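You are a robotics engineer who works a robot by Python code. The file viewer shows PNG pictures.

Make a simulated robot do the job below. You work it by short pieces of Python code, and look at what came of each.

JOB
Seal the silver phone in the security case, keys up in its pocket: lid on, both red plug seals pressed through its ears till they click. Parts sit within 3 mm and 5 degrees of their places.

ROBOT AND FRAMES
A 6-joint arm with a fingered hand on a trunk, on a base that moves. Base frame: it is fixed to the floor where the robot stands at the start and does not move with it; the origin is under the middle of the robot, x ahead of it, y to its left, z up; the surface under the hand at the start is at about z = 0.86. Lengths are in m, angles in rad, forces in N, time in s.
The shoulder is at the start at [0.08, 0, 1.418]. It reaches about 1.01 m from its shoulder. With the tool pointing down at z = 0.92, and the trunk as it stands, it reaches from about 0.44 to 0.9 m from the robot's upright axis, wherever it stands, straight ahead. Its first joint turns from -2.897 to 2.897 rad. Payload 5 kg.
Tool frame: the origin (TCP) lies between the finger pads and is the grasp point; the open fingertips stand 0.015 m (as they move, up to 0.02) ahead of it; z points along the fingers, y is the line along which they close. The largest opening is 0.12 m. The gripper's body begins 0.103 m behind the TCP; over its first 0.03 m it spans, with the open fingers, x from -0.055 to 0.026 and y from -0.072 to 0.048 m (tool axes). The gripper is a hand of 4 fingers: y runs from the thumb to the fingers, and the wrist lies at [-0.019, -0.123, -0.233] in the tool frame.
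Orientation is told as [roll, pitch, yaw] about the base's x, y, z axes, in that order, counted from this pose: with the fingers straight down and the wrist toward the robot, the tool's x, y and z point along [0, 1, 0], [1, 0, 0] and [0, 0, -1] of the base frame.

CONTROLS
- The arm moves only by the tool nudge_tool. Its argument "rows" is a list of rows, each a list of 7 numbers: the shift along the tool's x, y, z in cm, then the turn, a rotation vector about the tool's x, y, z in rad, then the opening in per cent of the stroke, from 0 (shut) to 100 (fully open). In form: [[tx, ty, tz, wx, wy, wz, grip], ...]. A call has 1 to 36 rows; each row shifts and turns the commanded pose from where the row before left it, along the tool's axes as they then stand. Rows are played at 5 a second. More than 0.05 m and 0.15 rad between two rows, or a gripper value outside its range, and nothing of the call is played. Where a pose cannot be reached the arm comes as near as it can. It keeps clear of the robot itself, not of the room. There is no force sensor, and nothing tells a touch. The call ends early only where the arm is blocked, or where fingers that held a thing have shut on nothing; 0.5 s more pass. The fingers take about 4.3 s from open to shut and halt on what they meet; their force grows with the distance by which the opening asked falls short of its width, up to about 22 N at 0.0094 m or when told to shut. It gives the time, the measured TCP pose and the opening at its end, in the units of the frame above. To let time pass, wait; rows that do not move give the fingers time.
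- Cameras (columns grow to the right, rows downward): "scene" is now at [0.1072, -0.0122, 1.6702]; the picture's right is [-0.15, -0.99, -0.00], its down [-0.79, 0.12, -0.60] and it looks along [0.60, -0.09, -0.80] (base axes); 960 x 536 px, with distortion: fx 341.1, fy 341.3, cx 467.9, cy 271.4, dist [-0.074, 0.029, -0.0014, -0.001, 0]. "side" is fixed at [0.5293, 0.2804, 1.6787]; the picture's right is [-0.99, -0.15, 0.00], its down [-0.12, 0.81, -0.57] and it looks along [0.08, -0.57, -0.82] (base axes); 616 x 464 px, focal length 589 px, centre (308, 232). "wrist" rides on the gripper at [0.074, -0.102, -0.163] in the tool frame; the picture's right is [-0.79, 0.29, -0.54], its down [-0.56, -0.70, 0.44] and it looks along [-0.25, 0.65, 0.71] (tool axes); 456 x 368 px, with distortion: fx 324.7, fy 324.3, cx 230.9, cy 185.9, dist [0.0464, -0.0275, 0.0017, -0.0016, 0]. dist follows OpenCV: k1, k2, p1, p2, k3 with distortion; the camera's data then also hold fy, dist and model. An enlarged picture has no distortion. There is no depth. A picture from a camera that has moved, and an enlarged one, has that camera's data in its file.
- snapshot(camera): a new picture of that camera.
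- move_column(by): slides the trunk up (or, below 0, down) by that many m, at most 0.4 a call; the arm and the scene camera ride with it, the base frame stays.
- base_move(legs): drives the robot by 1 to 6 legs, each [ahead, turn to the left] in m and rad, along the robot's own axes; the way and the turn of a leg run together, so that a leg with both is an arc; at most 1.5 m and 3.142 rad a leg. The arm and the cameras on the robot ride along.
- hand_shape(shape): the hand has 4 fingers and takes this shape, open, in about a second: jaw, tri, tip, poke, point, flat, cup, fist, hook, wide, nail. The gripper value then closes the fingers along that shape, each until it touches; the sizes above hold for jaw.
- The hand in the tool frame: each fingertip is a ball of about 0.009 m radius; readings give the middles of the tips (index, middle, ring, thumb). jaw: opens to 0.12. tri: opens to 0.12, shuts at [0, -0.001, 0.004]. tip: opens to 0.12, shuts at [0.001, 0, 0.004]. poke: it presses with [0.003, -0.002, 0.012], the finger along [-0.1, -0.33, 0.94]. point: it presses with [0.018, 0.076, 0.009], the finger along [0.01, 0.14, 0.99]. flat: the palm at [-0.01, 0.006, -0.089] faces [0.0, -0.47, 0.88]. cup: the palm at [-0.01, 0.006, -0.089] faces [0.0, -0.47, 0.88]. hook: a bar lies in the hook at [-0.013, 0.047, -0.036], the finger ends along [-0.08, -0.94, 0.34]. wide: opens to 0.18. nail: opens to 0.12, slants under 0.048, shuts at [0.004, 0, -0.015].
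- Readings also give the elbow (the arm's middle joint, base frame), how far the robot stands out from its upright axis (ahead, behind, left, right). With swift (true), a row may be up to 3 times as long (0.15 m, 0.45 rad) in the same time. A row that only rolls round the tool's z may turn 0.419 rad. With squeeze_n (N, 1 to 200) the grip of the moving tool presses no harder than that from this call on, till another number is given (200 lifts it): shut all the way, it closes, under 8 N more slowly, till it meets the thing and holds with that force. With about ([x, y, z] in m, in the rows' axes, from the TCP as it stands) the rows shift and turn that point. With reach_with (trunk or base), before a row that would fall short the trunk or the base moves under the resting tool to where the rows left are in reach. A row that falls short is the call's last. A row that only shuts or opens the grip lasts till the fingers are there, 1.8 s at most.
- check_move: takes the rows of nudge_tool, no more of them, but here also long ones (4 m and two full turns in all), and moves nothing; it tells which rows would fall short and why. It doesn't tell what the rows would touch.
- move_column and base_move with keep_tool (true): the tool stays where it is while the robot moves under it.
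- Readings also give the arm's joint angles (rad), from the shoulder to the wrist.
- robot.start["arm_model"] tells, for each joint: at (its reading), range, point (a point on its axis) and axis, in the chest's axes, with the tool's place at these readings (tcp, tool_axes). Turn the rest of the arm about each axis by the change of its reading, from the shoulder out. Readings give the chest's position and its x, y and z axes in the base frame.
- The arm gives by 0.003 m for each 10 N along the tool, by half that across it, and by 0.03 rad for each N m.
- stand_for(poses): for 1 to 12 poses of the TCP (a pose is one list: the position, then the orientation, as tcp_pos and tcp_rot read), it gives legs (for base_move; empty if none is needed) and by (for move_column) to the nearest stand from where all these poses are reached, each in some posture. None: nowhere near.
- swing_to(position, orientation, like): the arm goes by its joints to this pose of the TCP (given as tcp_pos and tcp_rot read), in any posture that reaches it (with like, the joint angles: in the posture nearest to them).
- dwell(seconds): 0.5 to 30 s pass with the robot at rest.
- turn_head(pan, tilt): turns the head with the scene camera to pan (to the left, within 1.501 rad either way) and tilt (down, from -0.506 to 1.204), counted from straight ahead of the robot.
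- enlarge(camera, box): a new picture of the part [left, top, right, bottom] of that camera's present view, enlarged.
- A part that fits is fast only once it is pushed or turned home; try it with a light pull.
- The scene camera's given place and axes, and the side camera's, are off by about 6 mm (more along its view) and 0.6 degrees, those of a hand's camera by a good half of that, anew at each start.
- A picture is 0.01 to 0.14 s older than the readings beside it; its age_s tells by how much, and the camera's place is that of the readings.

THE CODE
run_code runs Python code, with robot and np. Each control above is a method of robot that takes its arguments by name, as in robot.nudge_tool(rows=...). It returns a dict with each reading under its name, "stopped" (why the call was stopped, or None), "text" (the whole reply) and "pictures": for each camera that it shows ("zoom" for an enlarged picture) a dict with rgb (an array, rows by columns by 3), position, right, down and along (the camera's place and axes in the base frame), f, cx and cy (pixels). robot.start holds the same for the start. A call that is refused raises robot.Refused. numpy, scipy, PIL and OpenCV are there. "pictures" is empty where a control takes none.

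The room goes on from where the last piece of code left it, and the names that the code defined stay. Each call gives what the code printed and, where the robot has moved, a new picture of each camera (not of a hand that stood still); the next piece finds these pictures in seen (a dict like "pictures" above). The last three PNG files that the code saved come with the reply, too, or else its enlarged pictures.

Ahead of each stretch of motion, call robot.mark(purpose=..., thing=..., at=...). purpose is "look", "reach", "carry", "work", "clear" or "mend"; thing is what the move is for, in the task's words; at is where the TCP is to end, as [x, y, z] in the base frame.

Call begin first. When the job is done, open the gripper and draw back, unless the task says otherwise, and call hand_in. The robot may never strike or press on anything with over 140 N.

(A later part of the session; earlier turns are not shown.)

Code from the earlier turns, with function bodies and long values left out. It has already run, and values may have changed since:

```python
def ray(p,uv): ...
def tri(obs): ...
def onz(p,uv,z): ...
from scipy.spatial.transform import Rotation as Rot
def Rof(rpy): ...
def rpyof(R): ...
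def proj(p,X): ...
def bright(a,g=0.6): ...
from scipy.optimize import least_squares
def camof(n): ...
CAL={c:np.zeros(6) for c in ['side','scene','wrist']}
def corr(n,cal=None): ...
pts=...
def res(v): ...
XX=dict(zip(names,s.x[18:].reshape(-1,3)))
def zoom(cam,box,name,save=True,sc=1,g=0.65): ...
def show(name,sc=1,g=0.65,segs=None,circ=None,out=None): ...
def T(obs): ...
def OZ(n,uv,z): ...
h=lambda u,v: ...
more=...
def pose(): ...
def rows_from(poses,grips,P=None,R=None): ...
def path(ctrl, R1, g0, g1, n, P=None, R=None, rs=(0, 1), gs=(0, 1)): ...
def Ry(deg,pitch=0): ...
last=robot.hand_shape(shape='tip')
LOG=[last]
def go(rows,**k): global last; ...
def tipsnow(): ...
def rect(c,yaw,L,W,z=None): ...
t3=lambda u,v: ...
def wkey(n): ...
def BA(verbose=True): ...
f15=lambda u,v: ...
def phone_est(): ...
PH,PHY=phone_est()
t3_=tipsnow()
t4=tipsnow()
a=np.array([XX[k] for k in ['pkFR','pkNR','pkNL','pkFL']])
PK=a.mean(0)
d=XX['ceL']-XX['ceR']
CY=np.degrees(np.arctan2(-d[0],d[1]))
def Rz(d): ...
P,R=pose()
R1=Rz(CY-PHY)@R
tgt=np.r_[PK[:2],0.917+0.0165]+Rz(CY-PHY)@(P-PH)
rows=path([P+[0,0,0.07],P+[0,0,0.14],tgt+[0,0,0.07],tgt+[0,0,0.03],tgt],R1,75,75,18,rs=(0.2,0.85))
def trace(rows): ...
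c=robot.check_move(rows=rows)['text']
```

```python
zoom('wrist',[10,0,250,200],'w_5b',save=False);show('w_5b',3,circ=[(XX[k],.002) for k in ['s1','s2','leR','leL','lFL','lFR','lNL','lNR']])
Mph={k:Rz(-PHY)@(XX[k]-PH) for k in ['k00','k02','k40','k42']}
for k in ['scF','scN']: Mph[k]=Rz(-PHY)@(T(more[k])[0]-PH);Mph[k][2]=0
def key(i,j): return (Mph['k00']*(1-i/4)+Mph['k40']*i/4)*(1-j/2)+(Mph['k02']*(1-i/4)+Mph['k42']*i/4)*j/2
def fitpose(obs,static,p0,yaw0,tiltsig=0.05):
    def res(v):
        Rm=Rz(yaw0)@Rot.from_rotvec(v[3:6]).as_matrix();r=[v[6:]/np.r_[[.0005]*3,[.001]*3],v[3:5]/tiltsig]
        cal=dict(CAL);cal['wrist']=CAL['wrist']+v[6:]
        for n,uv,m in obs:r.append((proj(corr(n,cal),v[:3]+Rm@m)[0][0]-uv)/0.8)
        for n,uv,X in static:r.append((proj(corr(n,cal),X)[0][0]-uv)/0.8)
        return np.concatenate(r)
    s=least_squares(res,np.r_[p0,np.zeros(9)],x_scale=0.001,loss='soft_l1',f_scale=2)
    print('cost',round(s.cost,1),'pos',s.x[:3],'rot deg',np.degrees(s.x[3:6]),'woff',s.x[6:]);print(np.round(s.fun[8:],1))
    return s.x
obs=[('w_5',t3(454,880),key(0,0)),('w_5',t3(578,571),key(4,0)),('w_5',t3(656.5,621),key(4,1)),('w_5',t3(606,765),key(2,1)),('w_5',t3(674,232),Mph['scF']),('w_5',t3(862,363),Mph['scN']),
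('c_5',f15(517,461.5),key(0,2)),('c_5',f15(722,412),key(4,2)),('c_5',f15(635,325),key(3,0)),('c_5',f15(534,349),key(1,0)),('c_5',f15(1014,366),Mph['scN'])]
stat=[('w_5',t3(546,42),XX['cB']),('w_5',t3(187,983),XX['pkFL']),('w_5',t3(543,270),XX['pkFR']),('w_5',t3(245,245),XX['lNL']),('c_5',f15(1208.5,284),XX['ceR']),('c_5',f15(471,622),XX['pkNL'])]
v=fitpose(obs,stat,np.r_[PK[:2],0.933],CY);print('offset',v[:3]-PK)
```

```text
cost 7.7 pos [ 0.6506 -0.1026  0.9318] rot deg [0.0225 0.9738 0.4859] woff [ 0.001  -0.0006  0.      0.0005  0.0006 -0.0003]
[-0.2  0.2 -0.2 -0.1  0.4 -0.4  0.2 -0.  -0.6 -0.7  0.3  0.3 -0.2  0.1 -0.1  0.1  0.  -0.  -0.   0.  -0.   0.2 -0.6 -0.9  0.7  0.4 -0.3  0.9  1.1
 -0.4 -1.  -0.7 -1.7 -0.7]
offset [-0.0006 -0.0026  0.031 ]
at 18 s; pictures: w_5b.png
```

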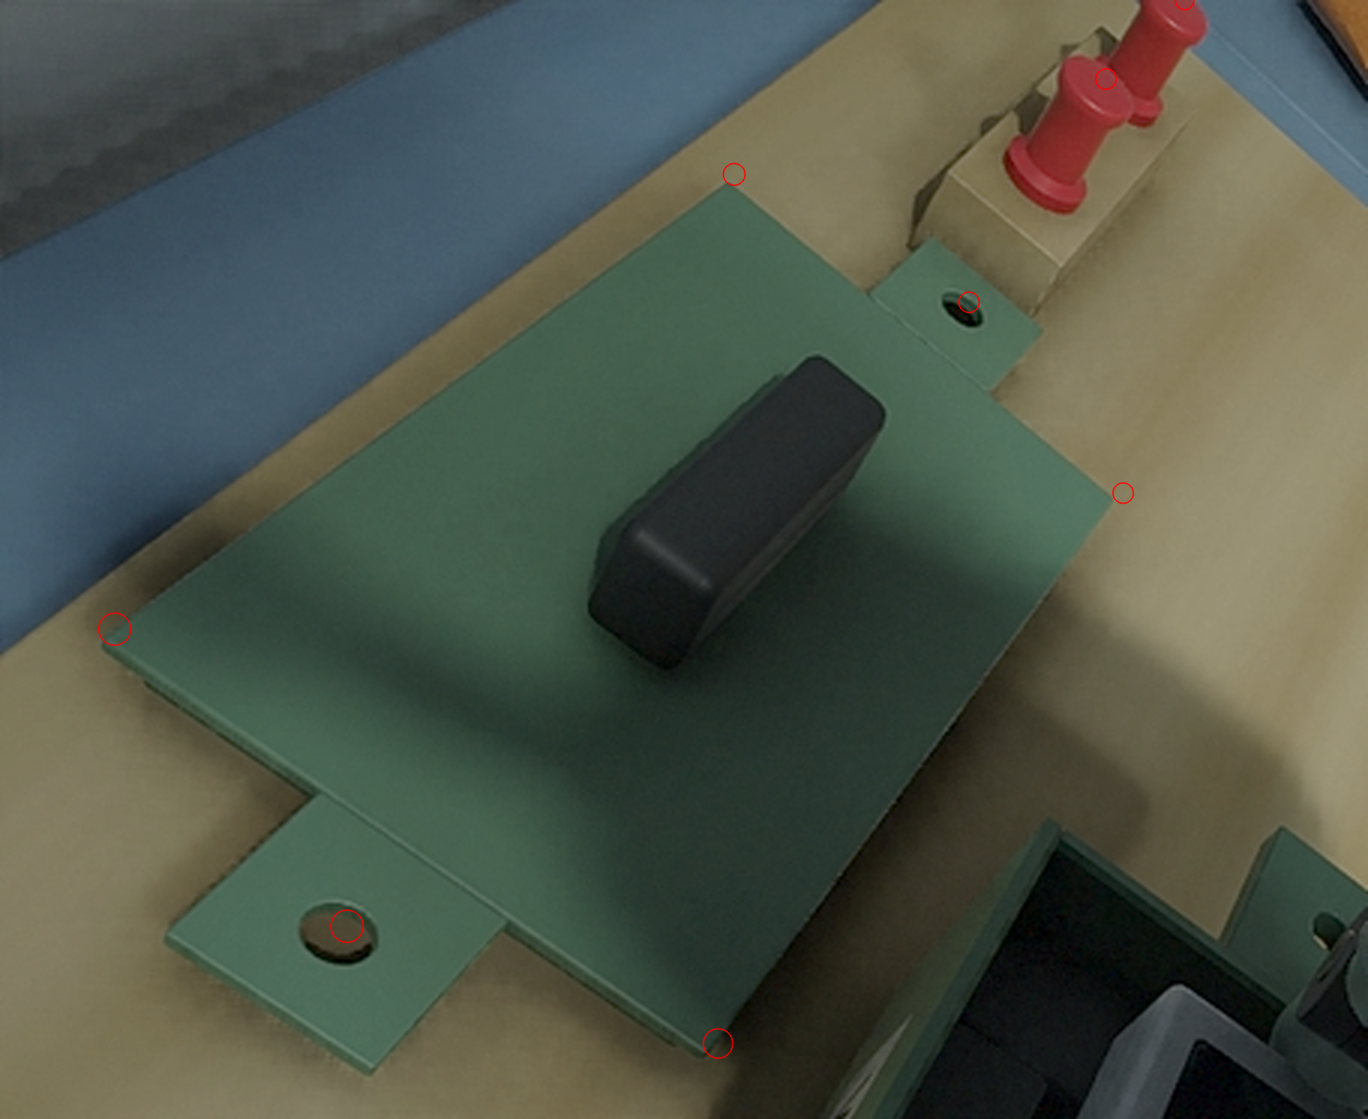

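```python
for k,uv in {'leL':(339,933),'leR':(963,309.5),'lFL':(102,641),'lFR':(728,183),'lNR':(1114,500),'lNL':(706,1053),'s1':(1099,86),'cB':(1051,818)}.items(): pts[k].append(('w_5b',t3(*uv)))
pts['pkFL'].append(('w_5',t3(187,983)));pts['pkFR'].append(('w_5',t3(543,270)))
P,R=pose()
R1=Rz(CY)@Rot.from_rotvec(-v[3:6]*0.8).as_matrix()@Rz(-CY)@R
go(path([P+[0.0006,0.0024,-0.002],P+[0.0006,0.0024,-0.0115]],R1,75,75,5))
zoom('scene',[415,250,513,305],'c_6',save=False);zoom('wrist',[90,138,360,368],'w_6',save=False)
for n,sc in [('c_6',1.5),('w_6',3)]:
    show(n,sc,g=0.5)
```

```text
t: 19.3
tcp_pos: [0.65, -0.0982, 0.9228]
tcp_rot: [0.01, -0.012, -1.45]
width: 0.1089
shape: tip
fingertips: [[0.0001, 0.0635, 0.0052], [-0.0125, -0.0025, -0.0691], [-0.0336, -0.0055, -0.0777], [0.0001, -0.0627, 0.0034]]
joint angles: [-0.045, 0.428, 0.0, 1.522, -0.679, -1.819, 1.281]
elbow: [0.2837, 0.0067, 1.0645]
joints allow a turn about the tool's z of: [0.349, -3.142]
trunk travel left (down, up): [-0.698, 0.142]
robot x, y, heading: [-0.0051, 0.0004, -0.001]
stands out: [0.724, 0.296, 0.338, 0.338]
chest position: [0.0008, 0.0012, 1.4187]
chest axes: [[1.0, 0.0, -0.0001], [0.0, 1.0, 0.0], [0.0001, 0.0, 1.0]]
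head pan, tilt: [-0.155, 0.922]
at 19 s; pictures: scene, wrist, side, c_6.png, w_6.png
```

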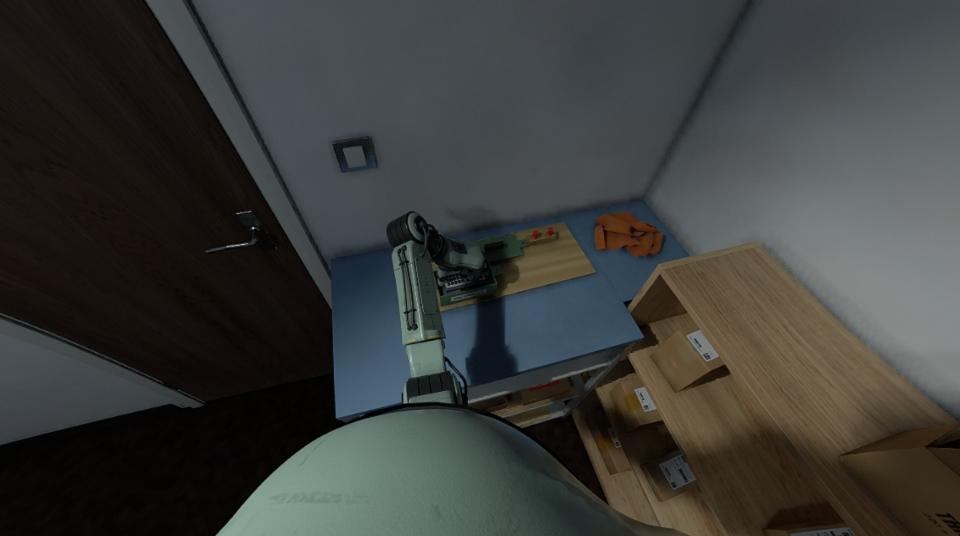

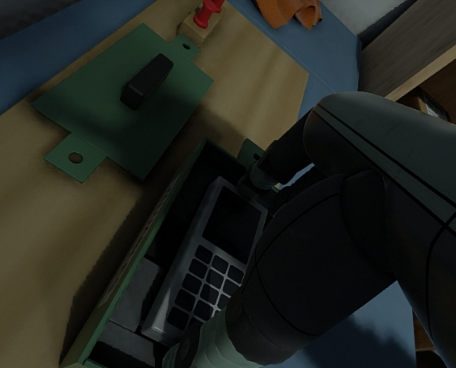

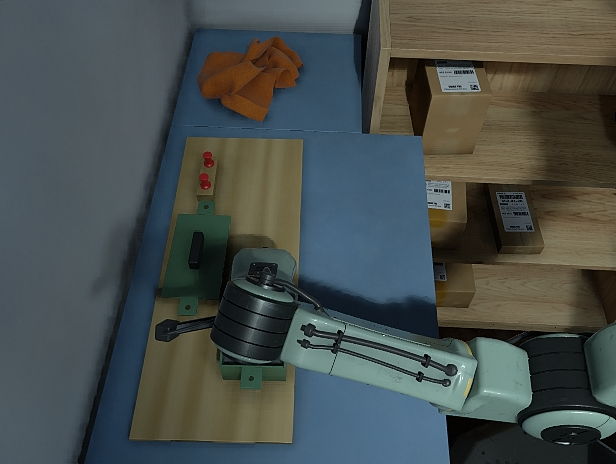

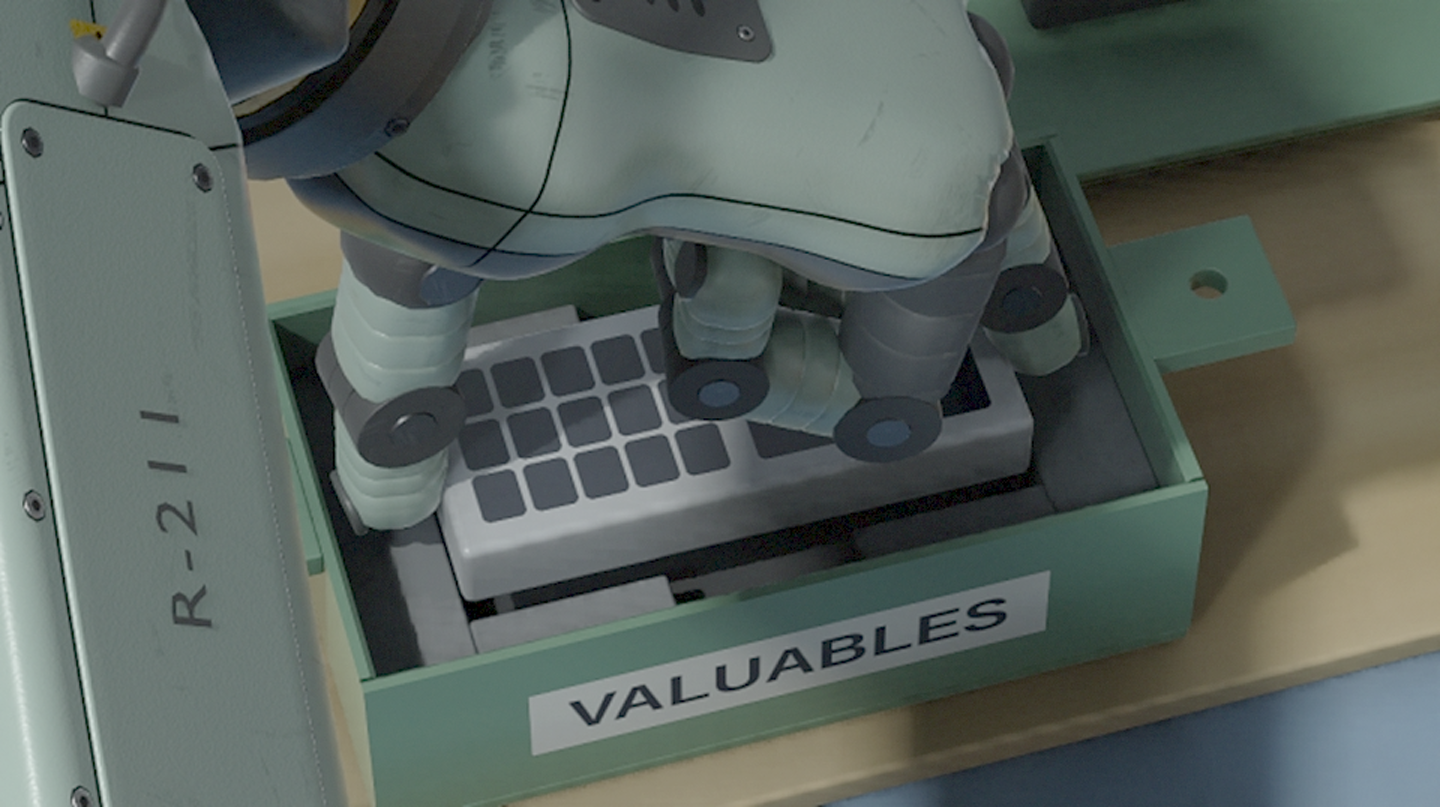

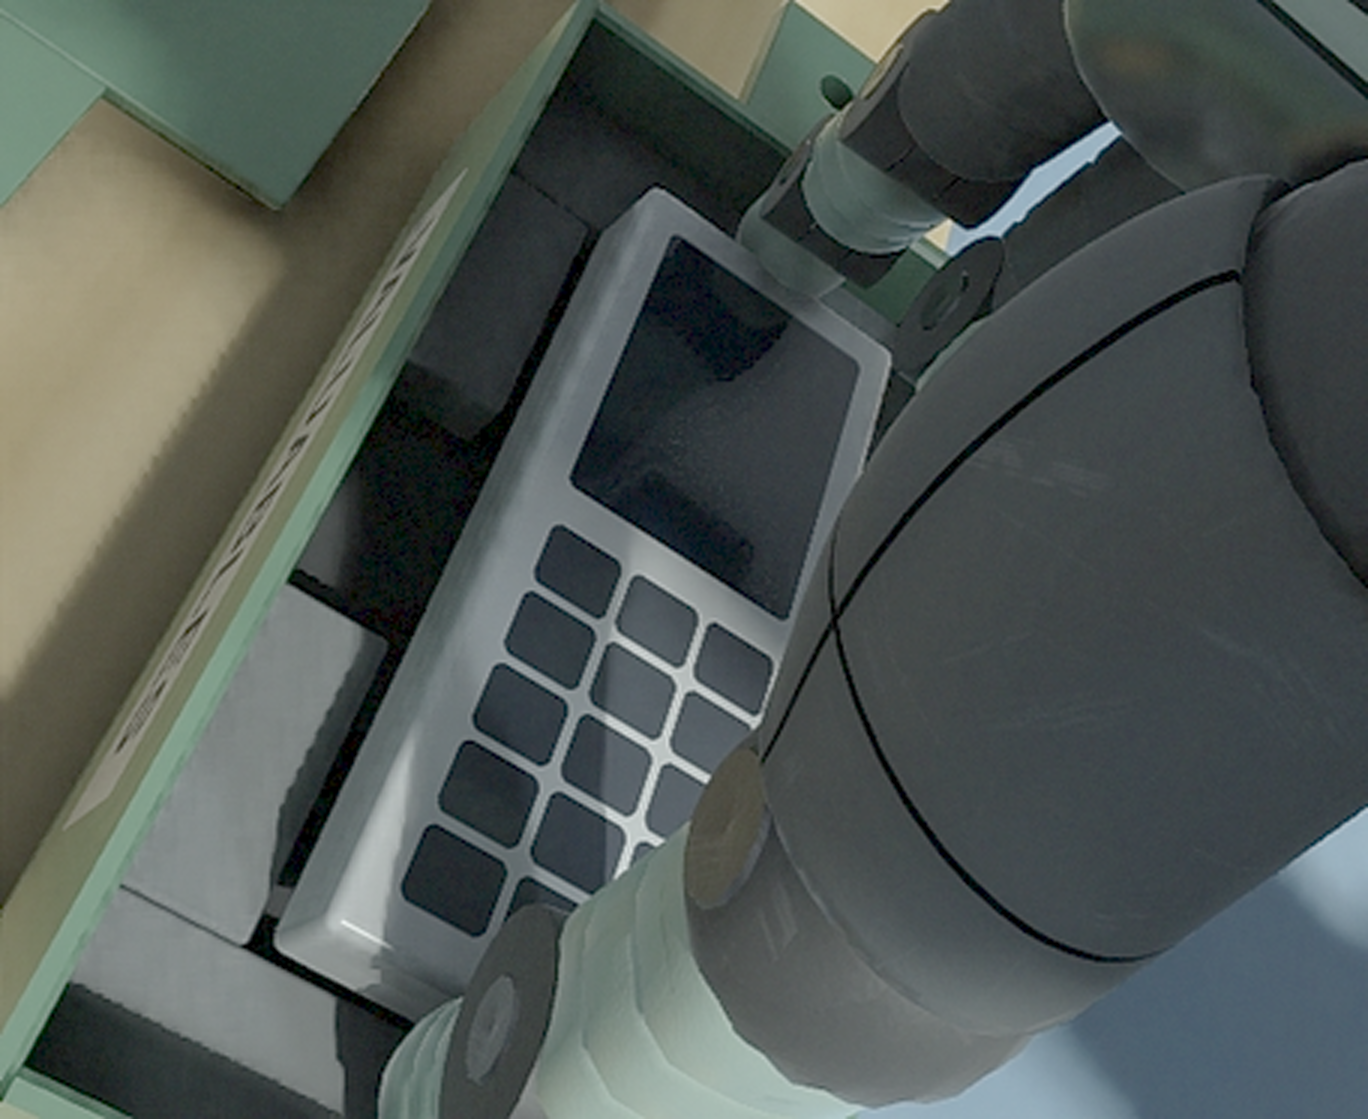

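```python
obs=[('w_6',uv,m) for n,uv,m in obs if n[0]=='w']+[('c_6',f15(499,496),key(0,2)),('c_6',f15(703,448),key(4,2)),('c_6',f15(618,360),key(3,0)),('c_6',f15(517,383),key(1,0)),('c_6',f15(992,405),Mph['scN'])]
stat=[('w_6',t3(244,946),XX['pkFL']),('w_6',t3(590,226),XX['pkFR']),('w_6',t3(281,205),XX['lNL']),('w_6',t3(836,93),XX['ceR'])]
v=fitpose(obs,stat,np.r_[PK[:2],0.92],CY);print('offset',Rz(-CY)@(v[:3]-PK))
```

```text
cost 5.7 pos [ 0.6508 -0.0991  0.9209] rot deg [ 0.1912  0.2555 -0.0044] woff [ 0.0005 -0.0002 -0.      0.0003  0.0002 -0.0002]
[-0.2  0.5 -0.3 -0.   0.4 -0.4  0.2  0.1 -0.6 -0.8  0.4  0.1 -0.1 -0.1 -0.3  0.3 -0.2 -0.1  0.3 -0.   0.5  0.3  1.   0.4 -2.1  0.5  1.5 -1.  -0.1
  0. ]
offset [-0.0003  0.001   0.0201]
at 19 s; pictures: none, as the robot has not moved
```

```python
P,R=pose()
go(path([P+[0.0003,-0.0009,-0.0005],P+[0.0003,-0.0009,-0.007]],R,75,75,5))
zoom('scene',[415,250,513,305],'c_7',save=False);zoom('wrist',[90,138,360,368],'w_7',save=False)
for n,sc in [('c_7',1.5),('w_7',3)]:
    show(n,sc,g=0.5)
```

```text
t: 20.6
tcp_pos: [0.6513, -0.0981, 0.916]
tcp_rot: [0.01, -0.013, -1.452]
width: 0.1089
shape: tip
fingertips: [[-0.0009, 0.062, 0.0053], [-0.0125, -0.0025, -0.0691], [-0.0336, -0.0055, -0.0777], [-0.0003, -0.0612, 0.0041]]
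joint angles: [-0.042, 0.428, 0.0, 1.503, -0.675, -1.801, 1.293]
elbow: [0.2837, 0.0067, 1.0645]
joints allow a turn about the tool's z of: [0.349, -3.316]
trunk travel left (down, up): [-0.698, 0.142]
robot x, y, heading: [-0.0051, 0.0004, -0.001]
stands out: [0.726, 0.296, 0.338, 0.338]
chest position: [0.0006, 0.0012, 1.4187]
chest axes: [[1.0, 0.0, 0.0], [0.0, 1.0, 0.0], [0.0, 0.0, 1.0]]
head pan, tilt: [-0.155, 0.922]
at 21 s; pictures: scene, wrist, side, c_7.png, w_7.png
```

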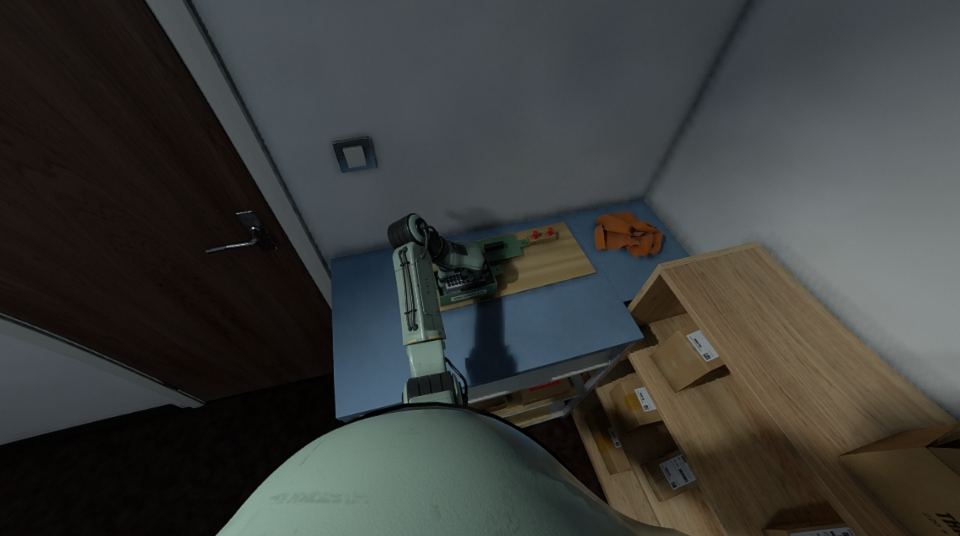

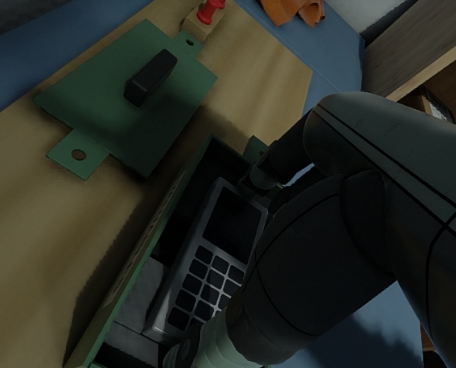

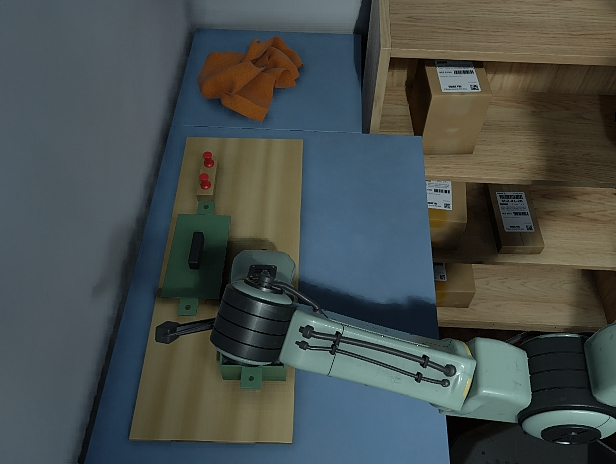

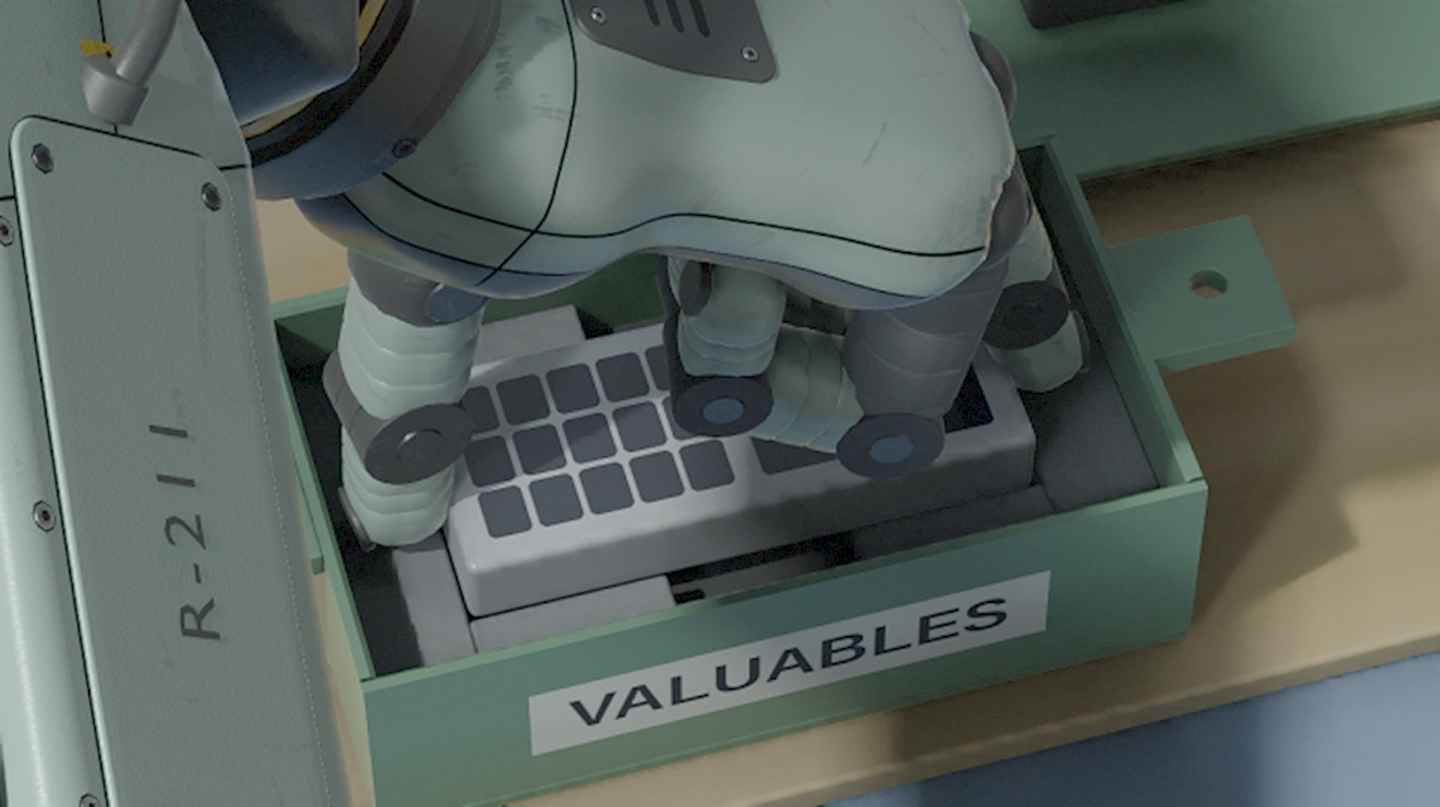

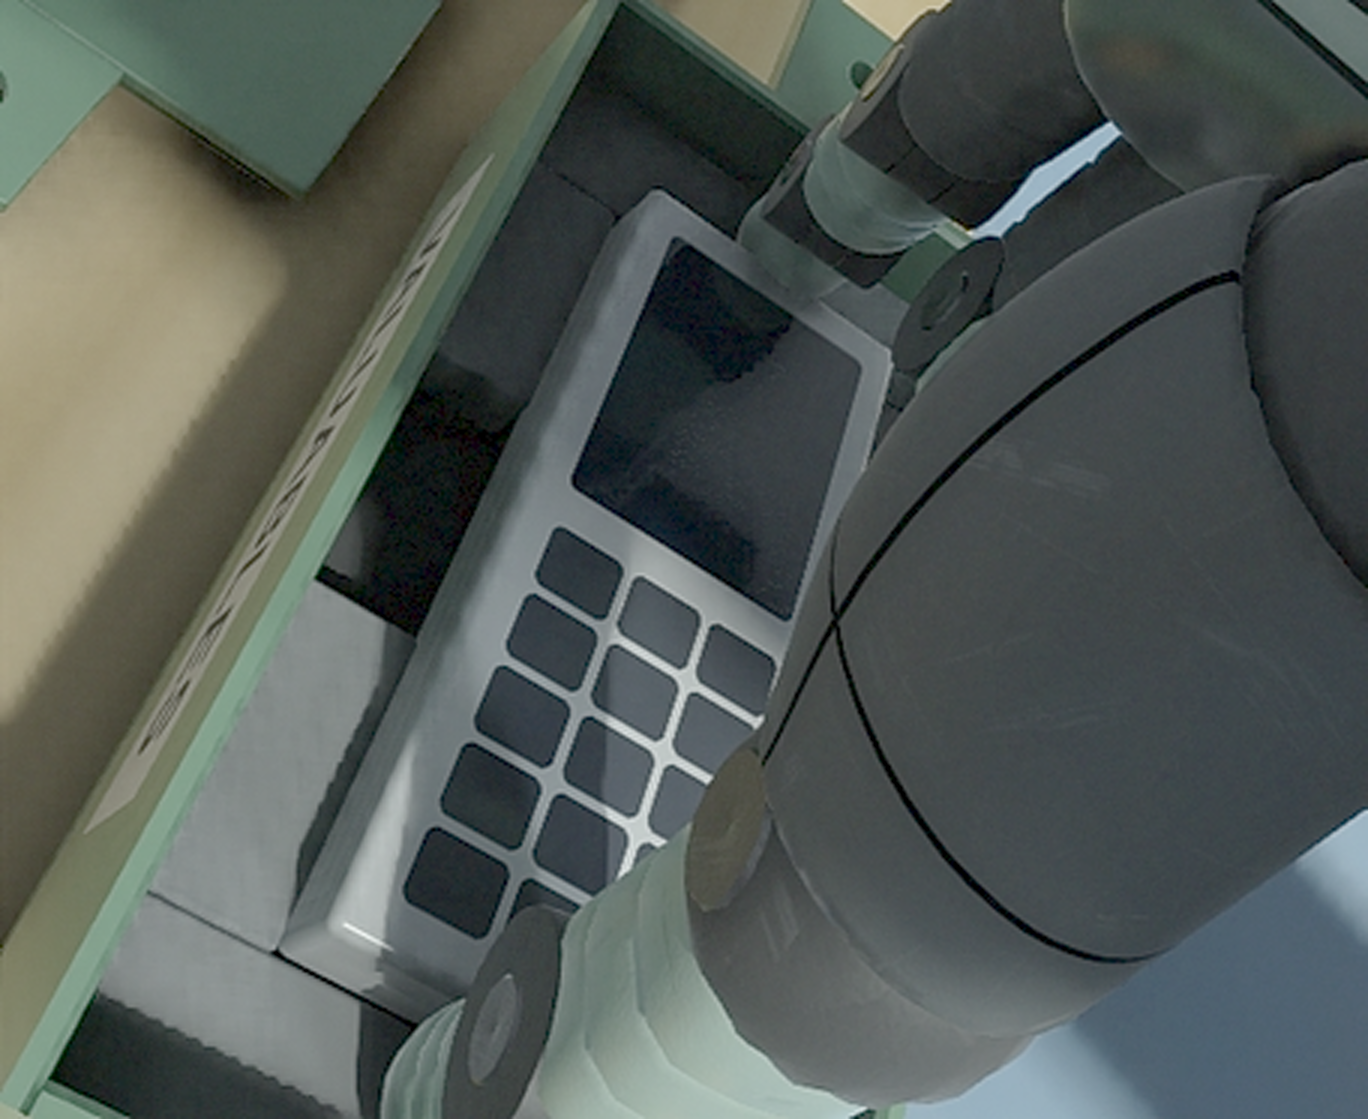

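```python
robot.mark(purpose='clear',thing='silver phone',at=[0.651,-0.098,0.96])
go([[0,0,0,0,0,0,94],[0,0,0,0,0,0,94]])
zoom('scene',[415,250,513,305],'c_8',save=False);zoom('wrist',[90,138,360,368],'w_8',save=False)
for n,sc in [('c_8',1.5),('w_8',2)]:
    show(n,sc,g=0.5,segs=[rect(PK,CY,.109,.0455,.9065)])
```

```text
t: 21.5
tcp_pos: [0.6515, -0.0982, 0.916]
tcp_rot: [0.01, -0.013, -1.452]
width: 0.1106
shape: tip
fingertips: [[0.0, 0.0639, 0.0056], [-0.0121, -0.0049, -0.0634], [-0.0324, -0.007, -0.0735], [-0.0005, -0.066, 0.0026]]
joint angles: [-0.044, 0.428, 0.0, 1.503, -0.675, -1.801, 1.293]
elbow: [0.2837, 0.0067, 1.0645]
joints allow a turn about the tool's z of: [0.349, -3.316]
trunk travel left (down, up): [-0.698, 0.142]
robot x, y, heading: [-0.0051, 0.0004, -0.001]
stands out: [0.726, 0.296, 0.338, 0.338]
chest position: [0.0007, 0.0011, 1.4187]
chest axes: [[1.0, 0.0, -0.0001], [0.0, 1.0, 0.0], [0.0001, 0.0, 1.0]]
head pan, tilt: [-0.155, 0.922]
at 22 s; pictures: scene, wrist, side, c_8.png, w_8.png
```

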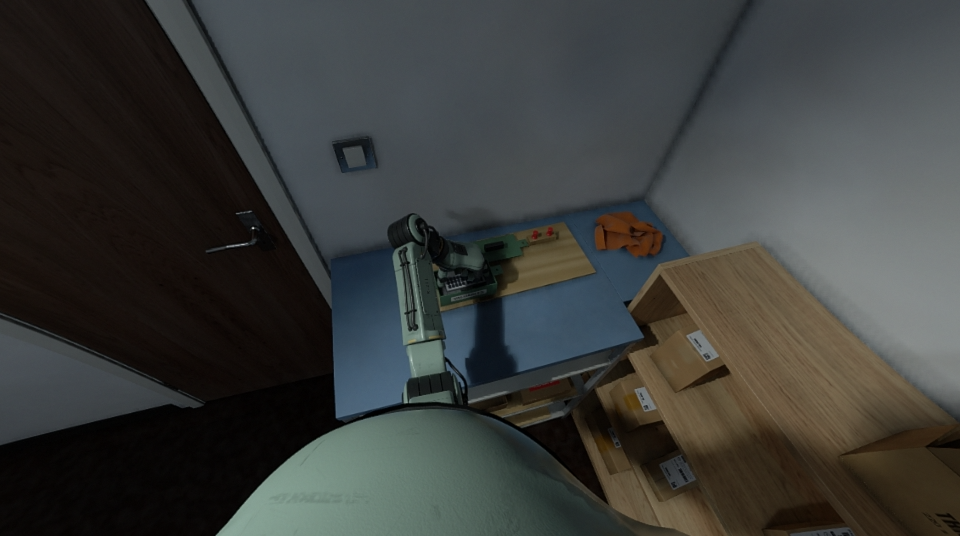

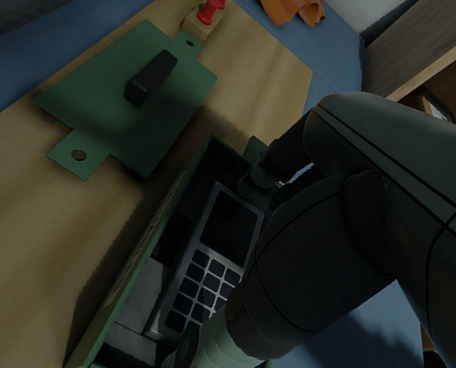

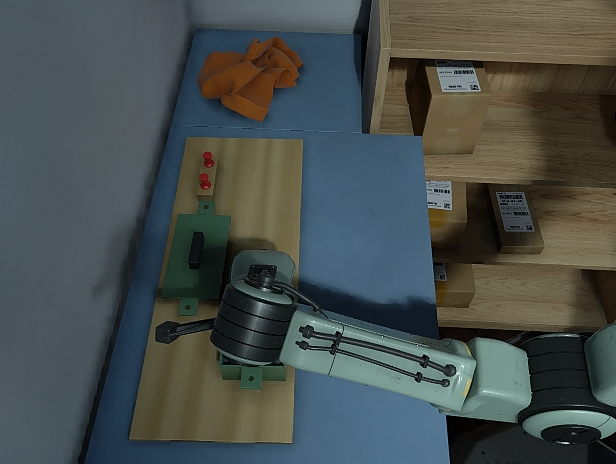

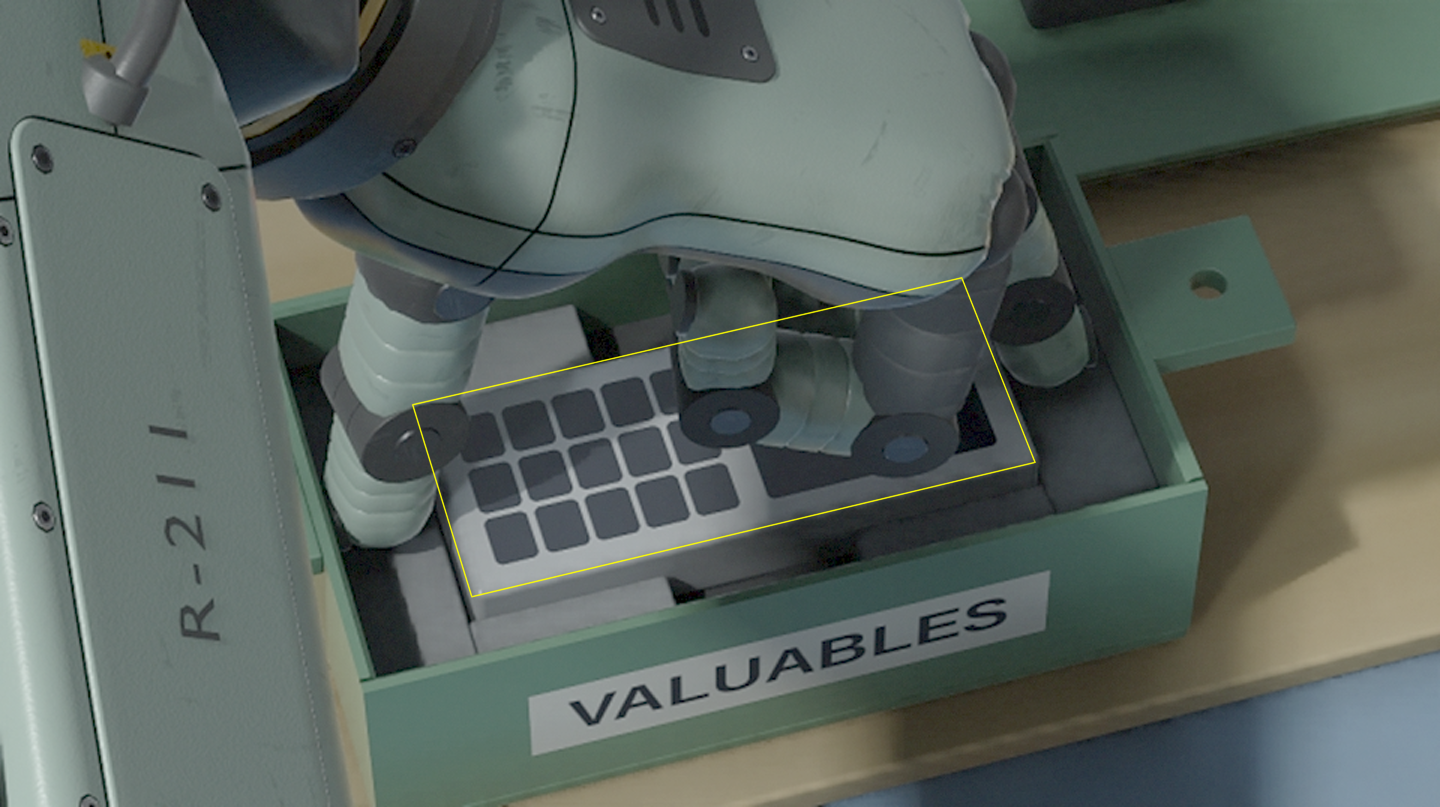

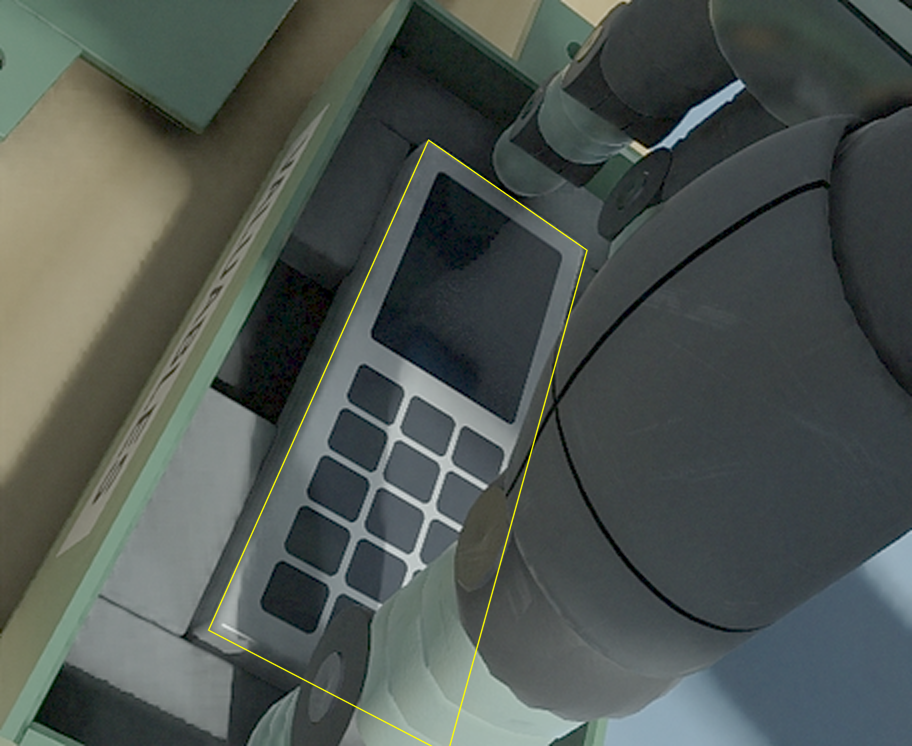

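```python
BA(False)
LC=(XX['leL']+XX['leR'])/2;d=XX['leL']-XX['leR'];LY=np.degrees(np.arctan2(-d[0],d[1]))
CC=(XX['ceL']+XX['ceR'])/2;d=XX['ceL']-XX['ceR'];CY=np.degrees(np.arctan2(-d[0],d[1]))
print(LC,LY,CC,CY,XX['s1'],XX['s2'])
def go(rows,**k):
    global last
    last=robot.nudge_tool(rows=rows,**k);LOG.append(last)
    print({k:last[k] for k in ['stopped','t','tcp_pos','tcp_rot','width','fingertips','joint angles','chest position']});return last
P,R=pose()
go(path([P+[0,-0.001,0.05]],R,94,94,5))
robot.mark(purpose='reach',thing='lid',at=[float(LC[0]),float(LC[1]),0.897])
last=robot.hand_shape(shape='tri');print(last['fingertips'])
P,R=pose();tgt=np.r_[LC[:2],0.925]
rows=path([P+[0.03,-0.03,0.02],tgt+[0,0,0.07],tgt],Ry(LY),100,30,20,rs=(0,0.9),gs=(0,0.85))
c=robot.check_move(rows=rows)['text'];print(c)
if c.startswith('every'):
    go(rows)
    t9=tipsnow();print(Rz(-LY)@(t9-LC).T)
    zoom('side',[130,190,270,320],'s_9',save=False);zoom('wrist',[60,138,360,368],'w_9',save=False)
    for n,sc in [('s_9',2),('w_9',3)]:
        show(n,sc,g=0.5,segs=[rect(LC,LY,.06,.016,.902)],circ=[(t,.009) for t in t9[[0,1,3]]]+[(XX['leL'],.002)])
```

```text
51.82654207796532 258
side [ 0.0015 -0.002   0.0072  0.0014  0.0077 -0.0063]
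scene [ 0.0097 -0.001   0.0015 -0.0013  0.0033 -0.0011]
wrist [ 0.0024 -0.0003  0.0036  0.0042 -0.0018 -0.0045]
[[-0.      0.0001 -0.0001 -0.0003 -0.      0.0001]
 [ 0.0003 -0.0003  0.0001  0.0005  0.0004 -0.0001]
 [ 0.0006 -0.0004 -0.0001  0.0009  0.0006  0.0002]
 [-0.0002  0.0006  0.0001 -0.0007 -0.0004 -0.0005]]
[ 0.7722 -0.2097  0.8786] 5.988625916054578 [ 0.6513 -0.0997  0.9183] 7.326911175503788 [ 0.7909 -0.3425  0.9125] [ 0.7971 -0.392   0.9125]
{'stopped': None, 't': 22.9, 'tcp_pos': [0.6518, -0.1004, 0.9661], 'tcp_rot': [0.011, -0.012, -1.45], 'width': 0.1114, 'fingertips': [[0.0, 0.0639, 0.0056], [-0.0127, -0.0035, -0.0556], [-0.0331, -0.0082, -0.0663], [0.0003, -0.0658, 0.0029]], 'joint angles': [-0.042, 0.463, 0.0, 1.599, -0.698, -1.901, 1.206], 'chest position': [0.0006, 0.0012, 1.4187]}
[[0.0106, 0.0641, 0.0061], [-0.0111, 0.0618, 0.0047], [-0.0331, -0.0082, -0.0663], [0.0003, -0.0696, 0.0016]]
every row is in reach
fingertips at the last pose, as now bent (base frame): [[0.834, -0.192, 0.921], [0.836, -0.214, 0.922], [0.766, -0.243, 0.993], [0.702, -0.217, 0.924]]
{'stopped': None, 't': 28.4, 'tcp_pos': [0.7697, -0.2097, 0.9266], 'tcp_rot': [0.001, -0.002, 0.101], 'width': 0.0355, 'fingertips': [[0.0115, 0.0273, 0.005], [-0.0112, 0.0274, 0.0052], [-0.0333, -0.0077, -0.0645], [0.0006, -0.028, 0.0046]], 'joint angles': [0.4, 0.656, 0.0, 1.145, 0.314, -1.232, -0.52], 'chest position': [0.0007, 0.0011, 1.4187]}
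[[ 0.0249  0.0249 -0.0104 -0.0305]
 [ 0.0117 -0.011  -0.0331  0.001 ]
 [ 0.043   0.0428  0.1124  0.0433]]
at 28 s; pictures: scene, wrist, side, s_9.png, w_9.png
```

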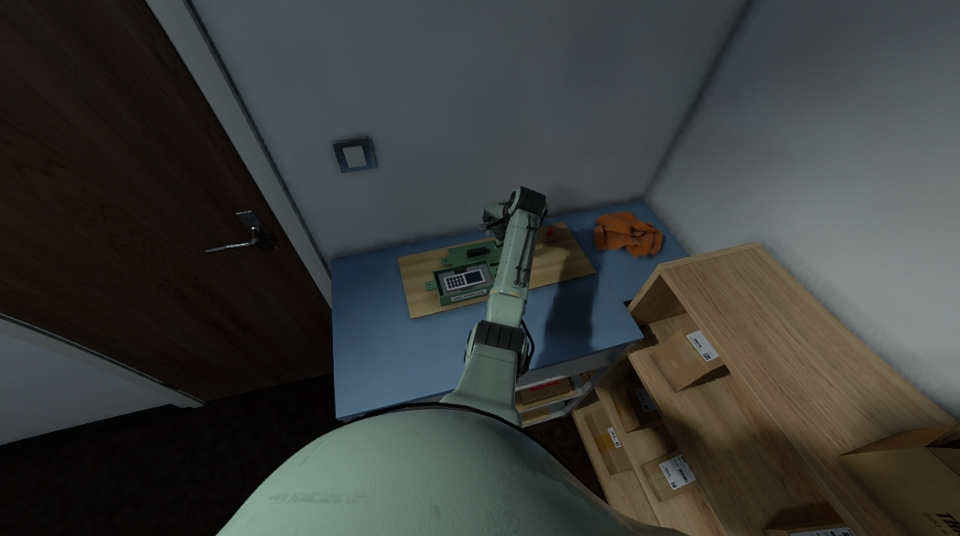

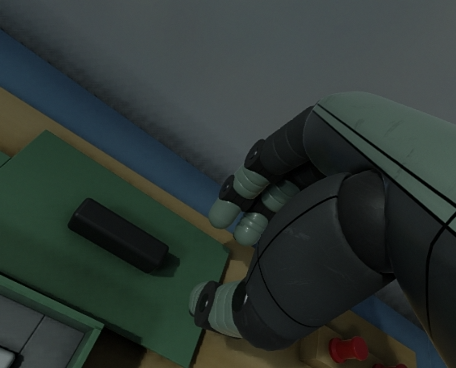

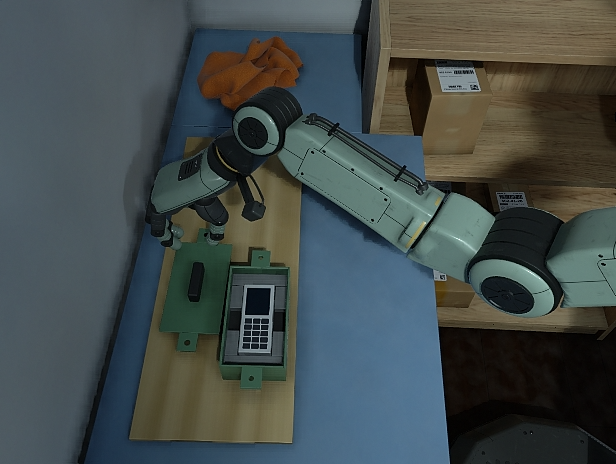

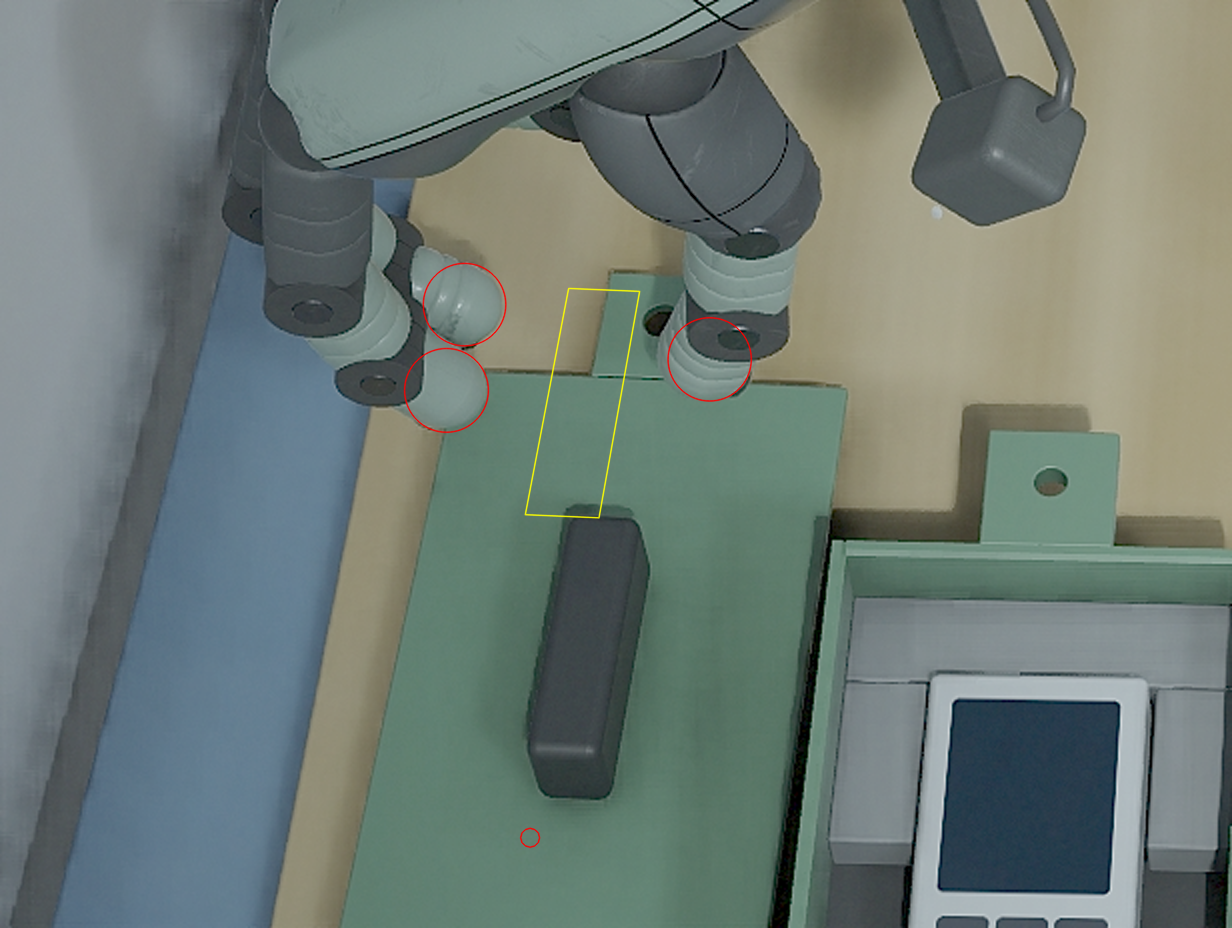

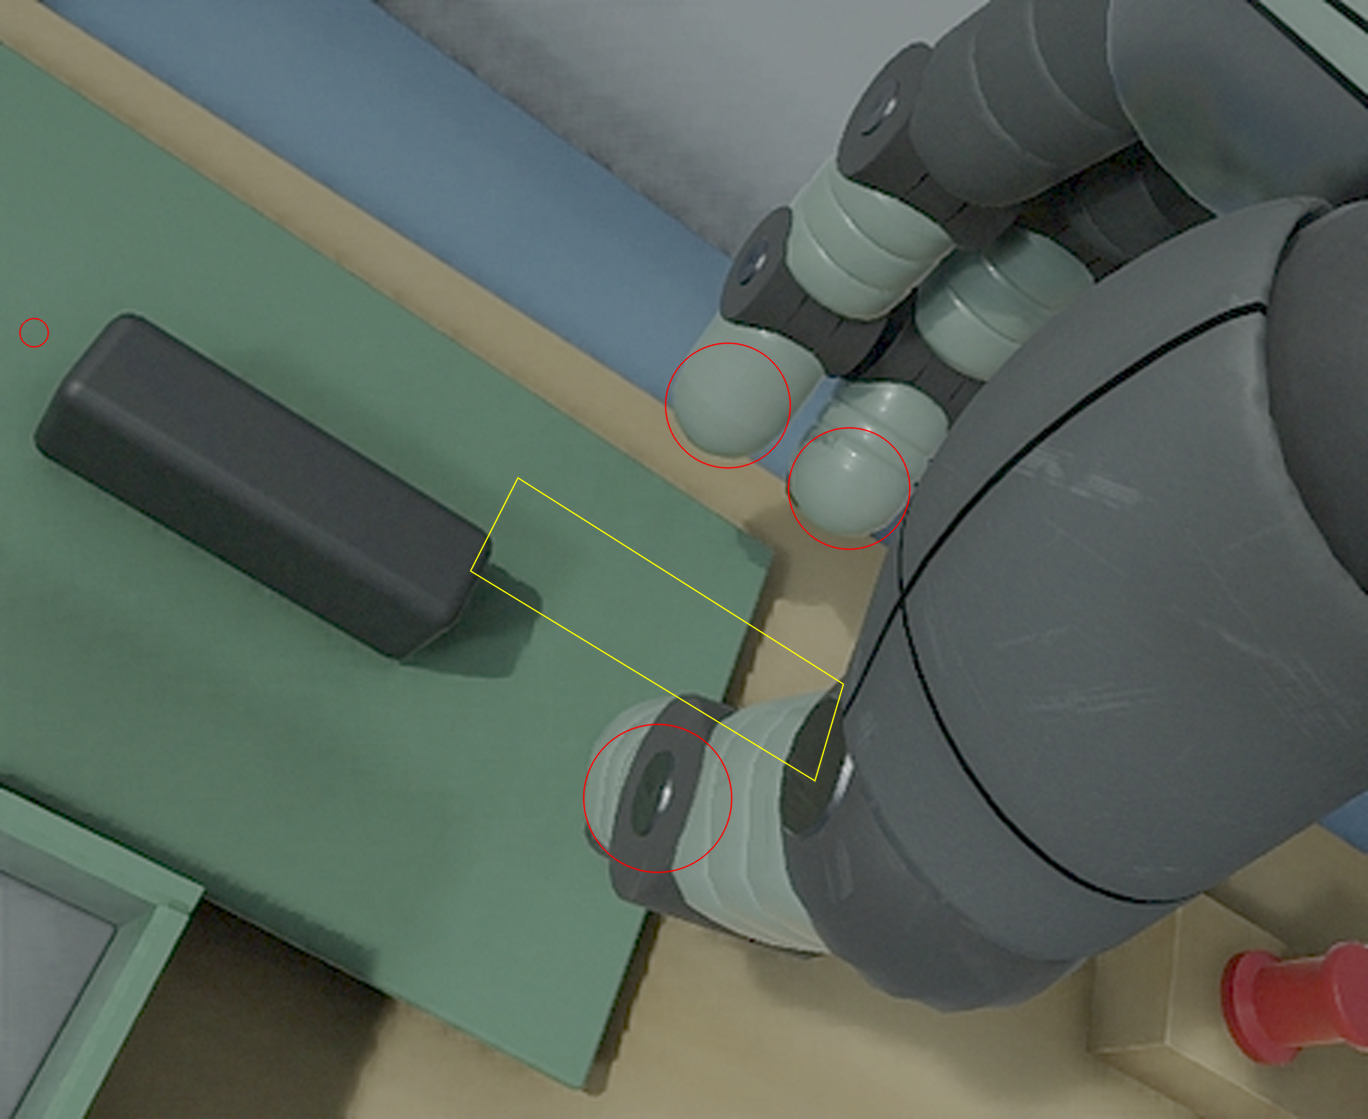

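```python
zoom('side',[140,240,300,400],'s_10',save=False);show('s_10',2,circ=[(XX[k],.002) for k in ['ceL','ceR','cA','cB','cC','cD']])
zoom('scene',[415,235,535,310],'c_10',save=False);show('c_10',1.5,circ=[(XX[k],.002) for k in ['ceL','ceR','cA','cB','cC','cD']])
zoom('wrist',[0,110,240,368],'w_10',save=False);show('w_10',3,circ=[(XX[k],.002) for k in ['cB','pkFR']])
```

```text
at 28 s; pictures: s_10.png, c_10.png, w_10.png
```

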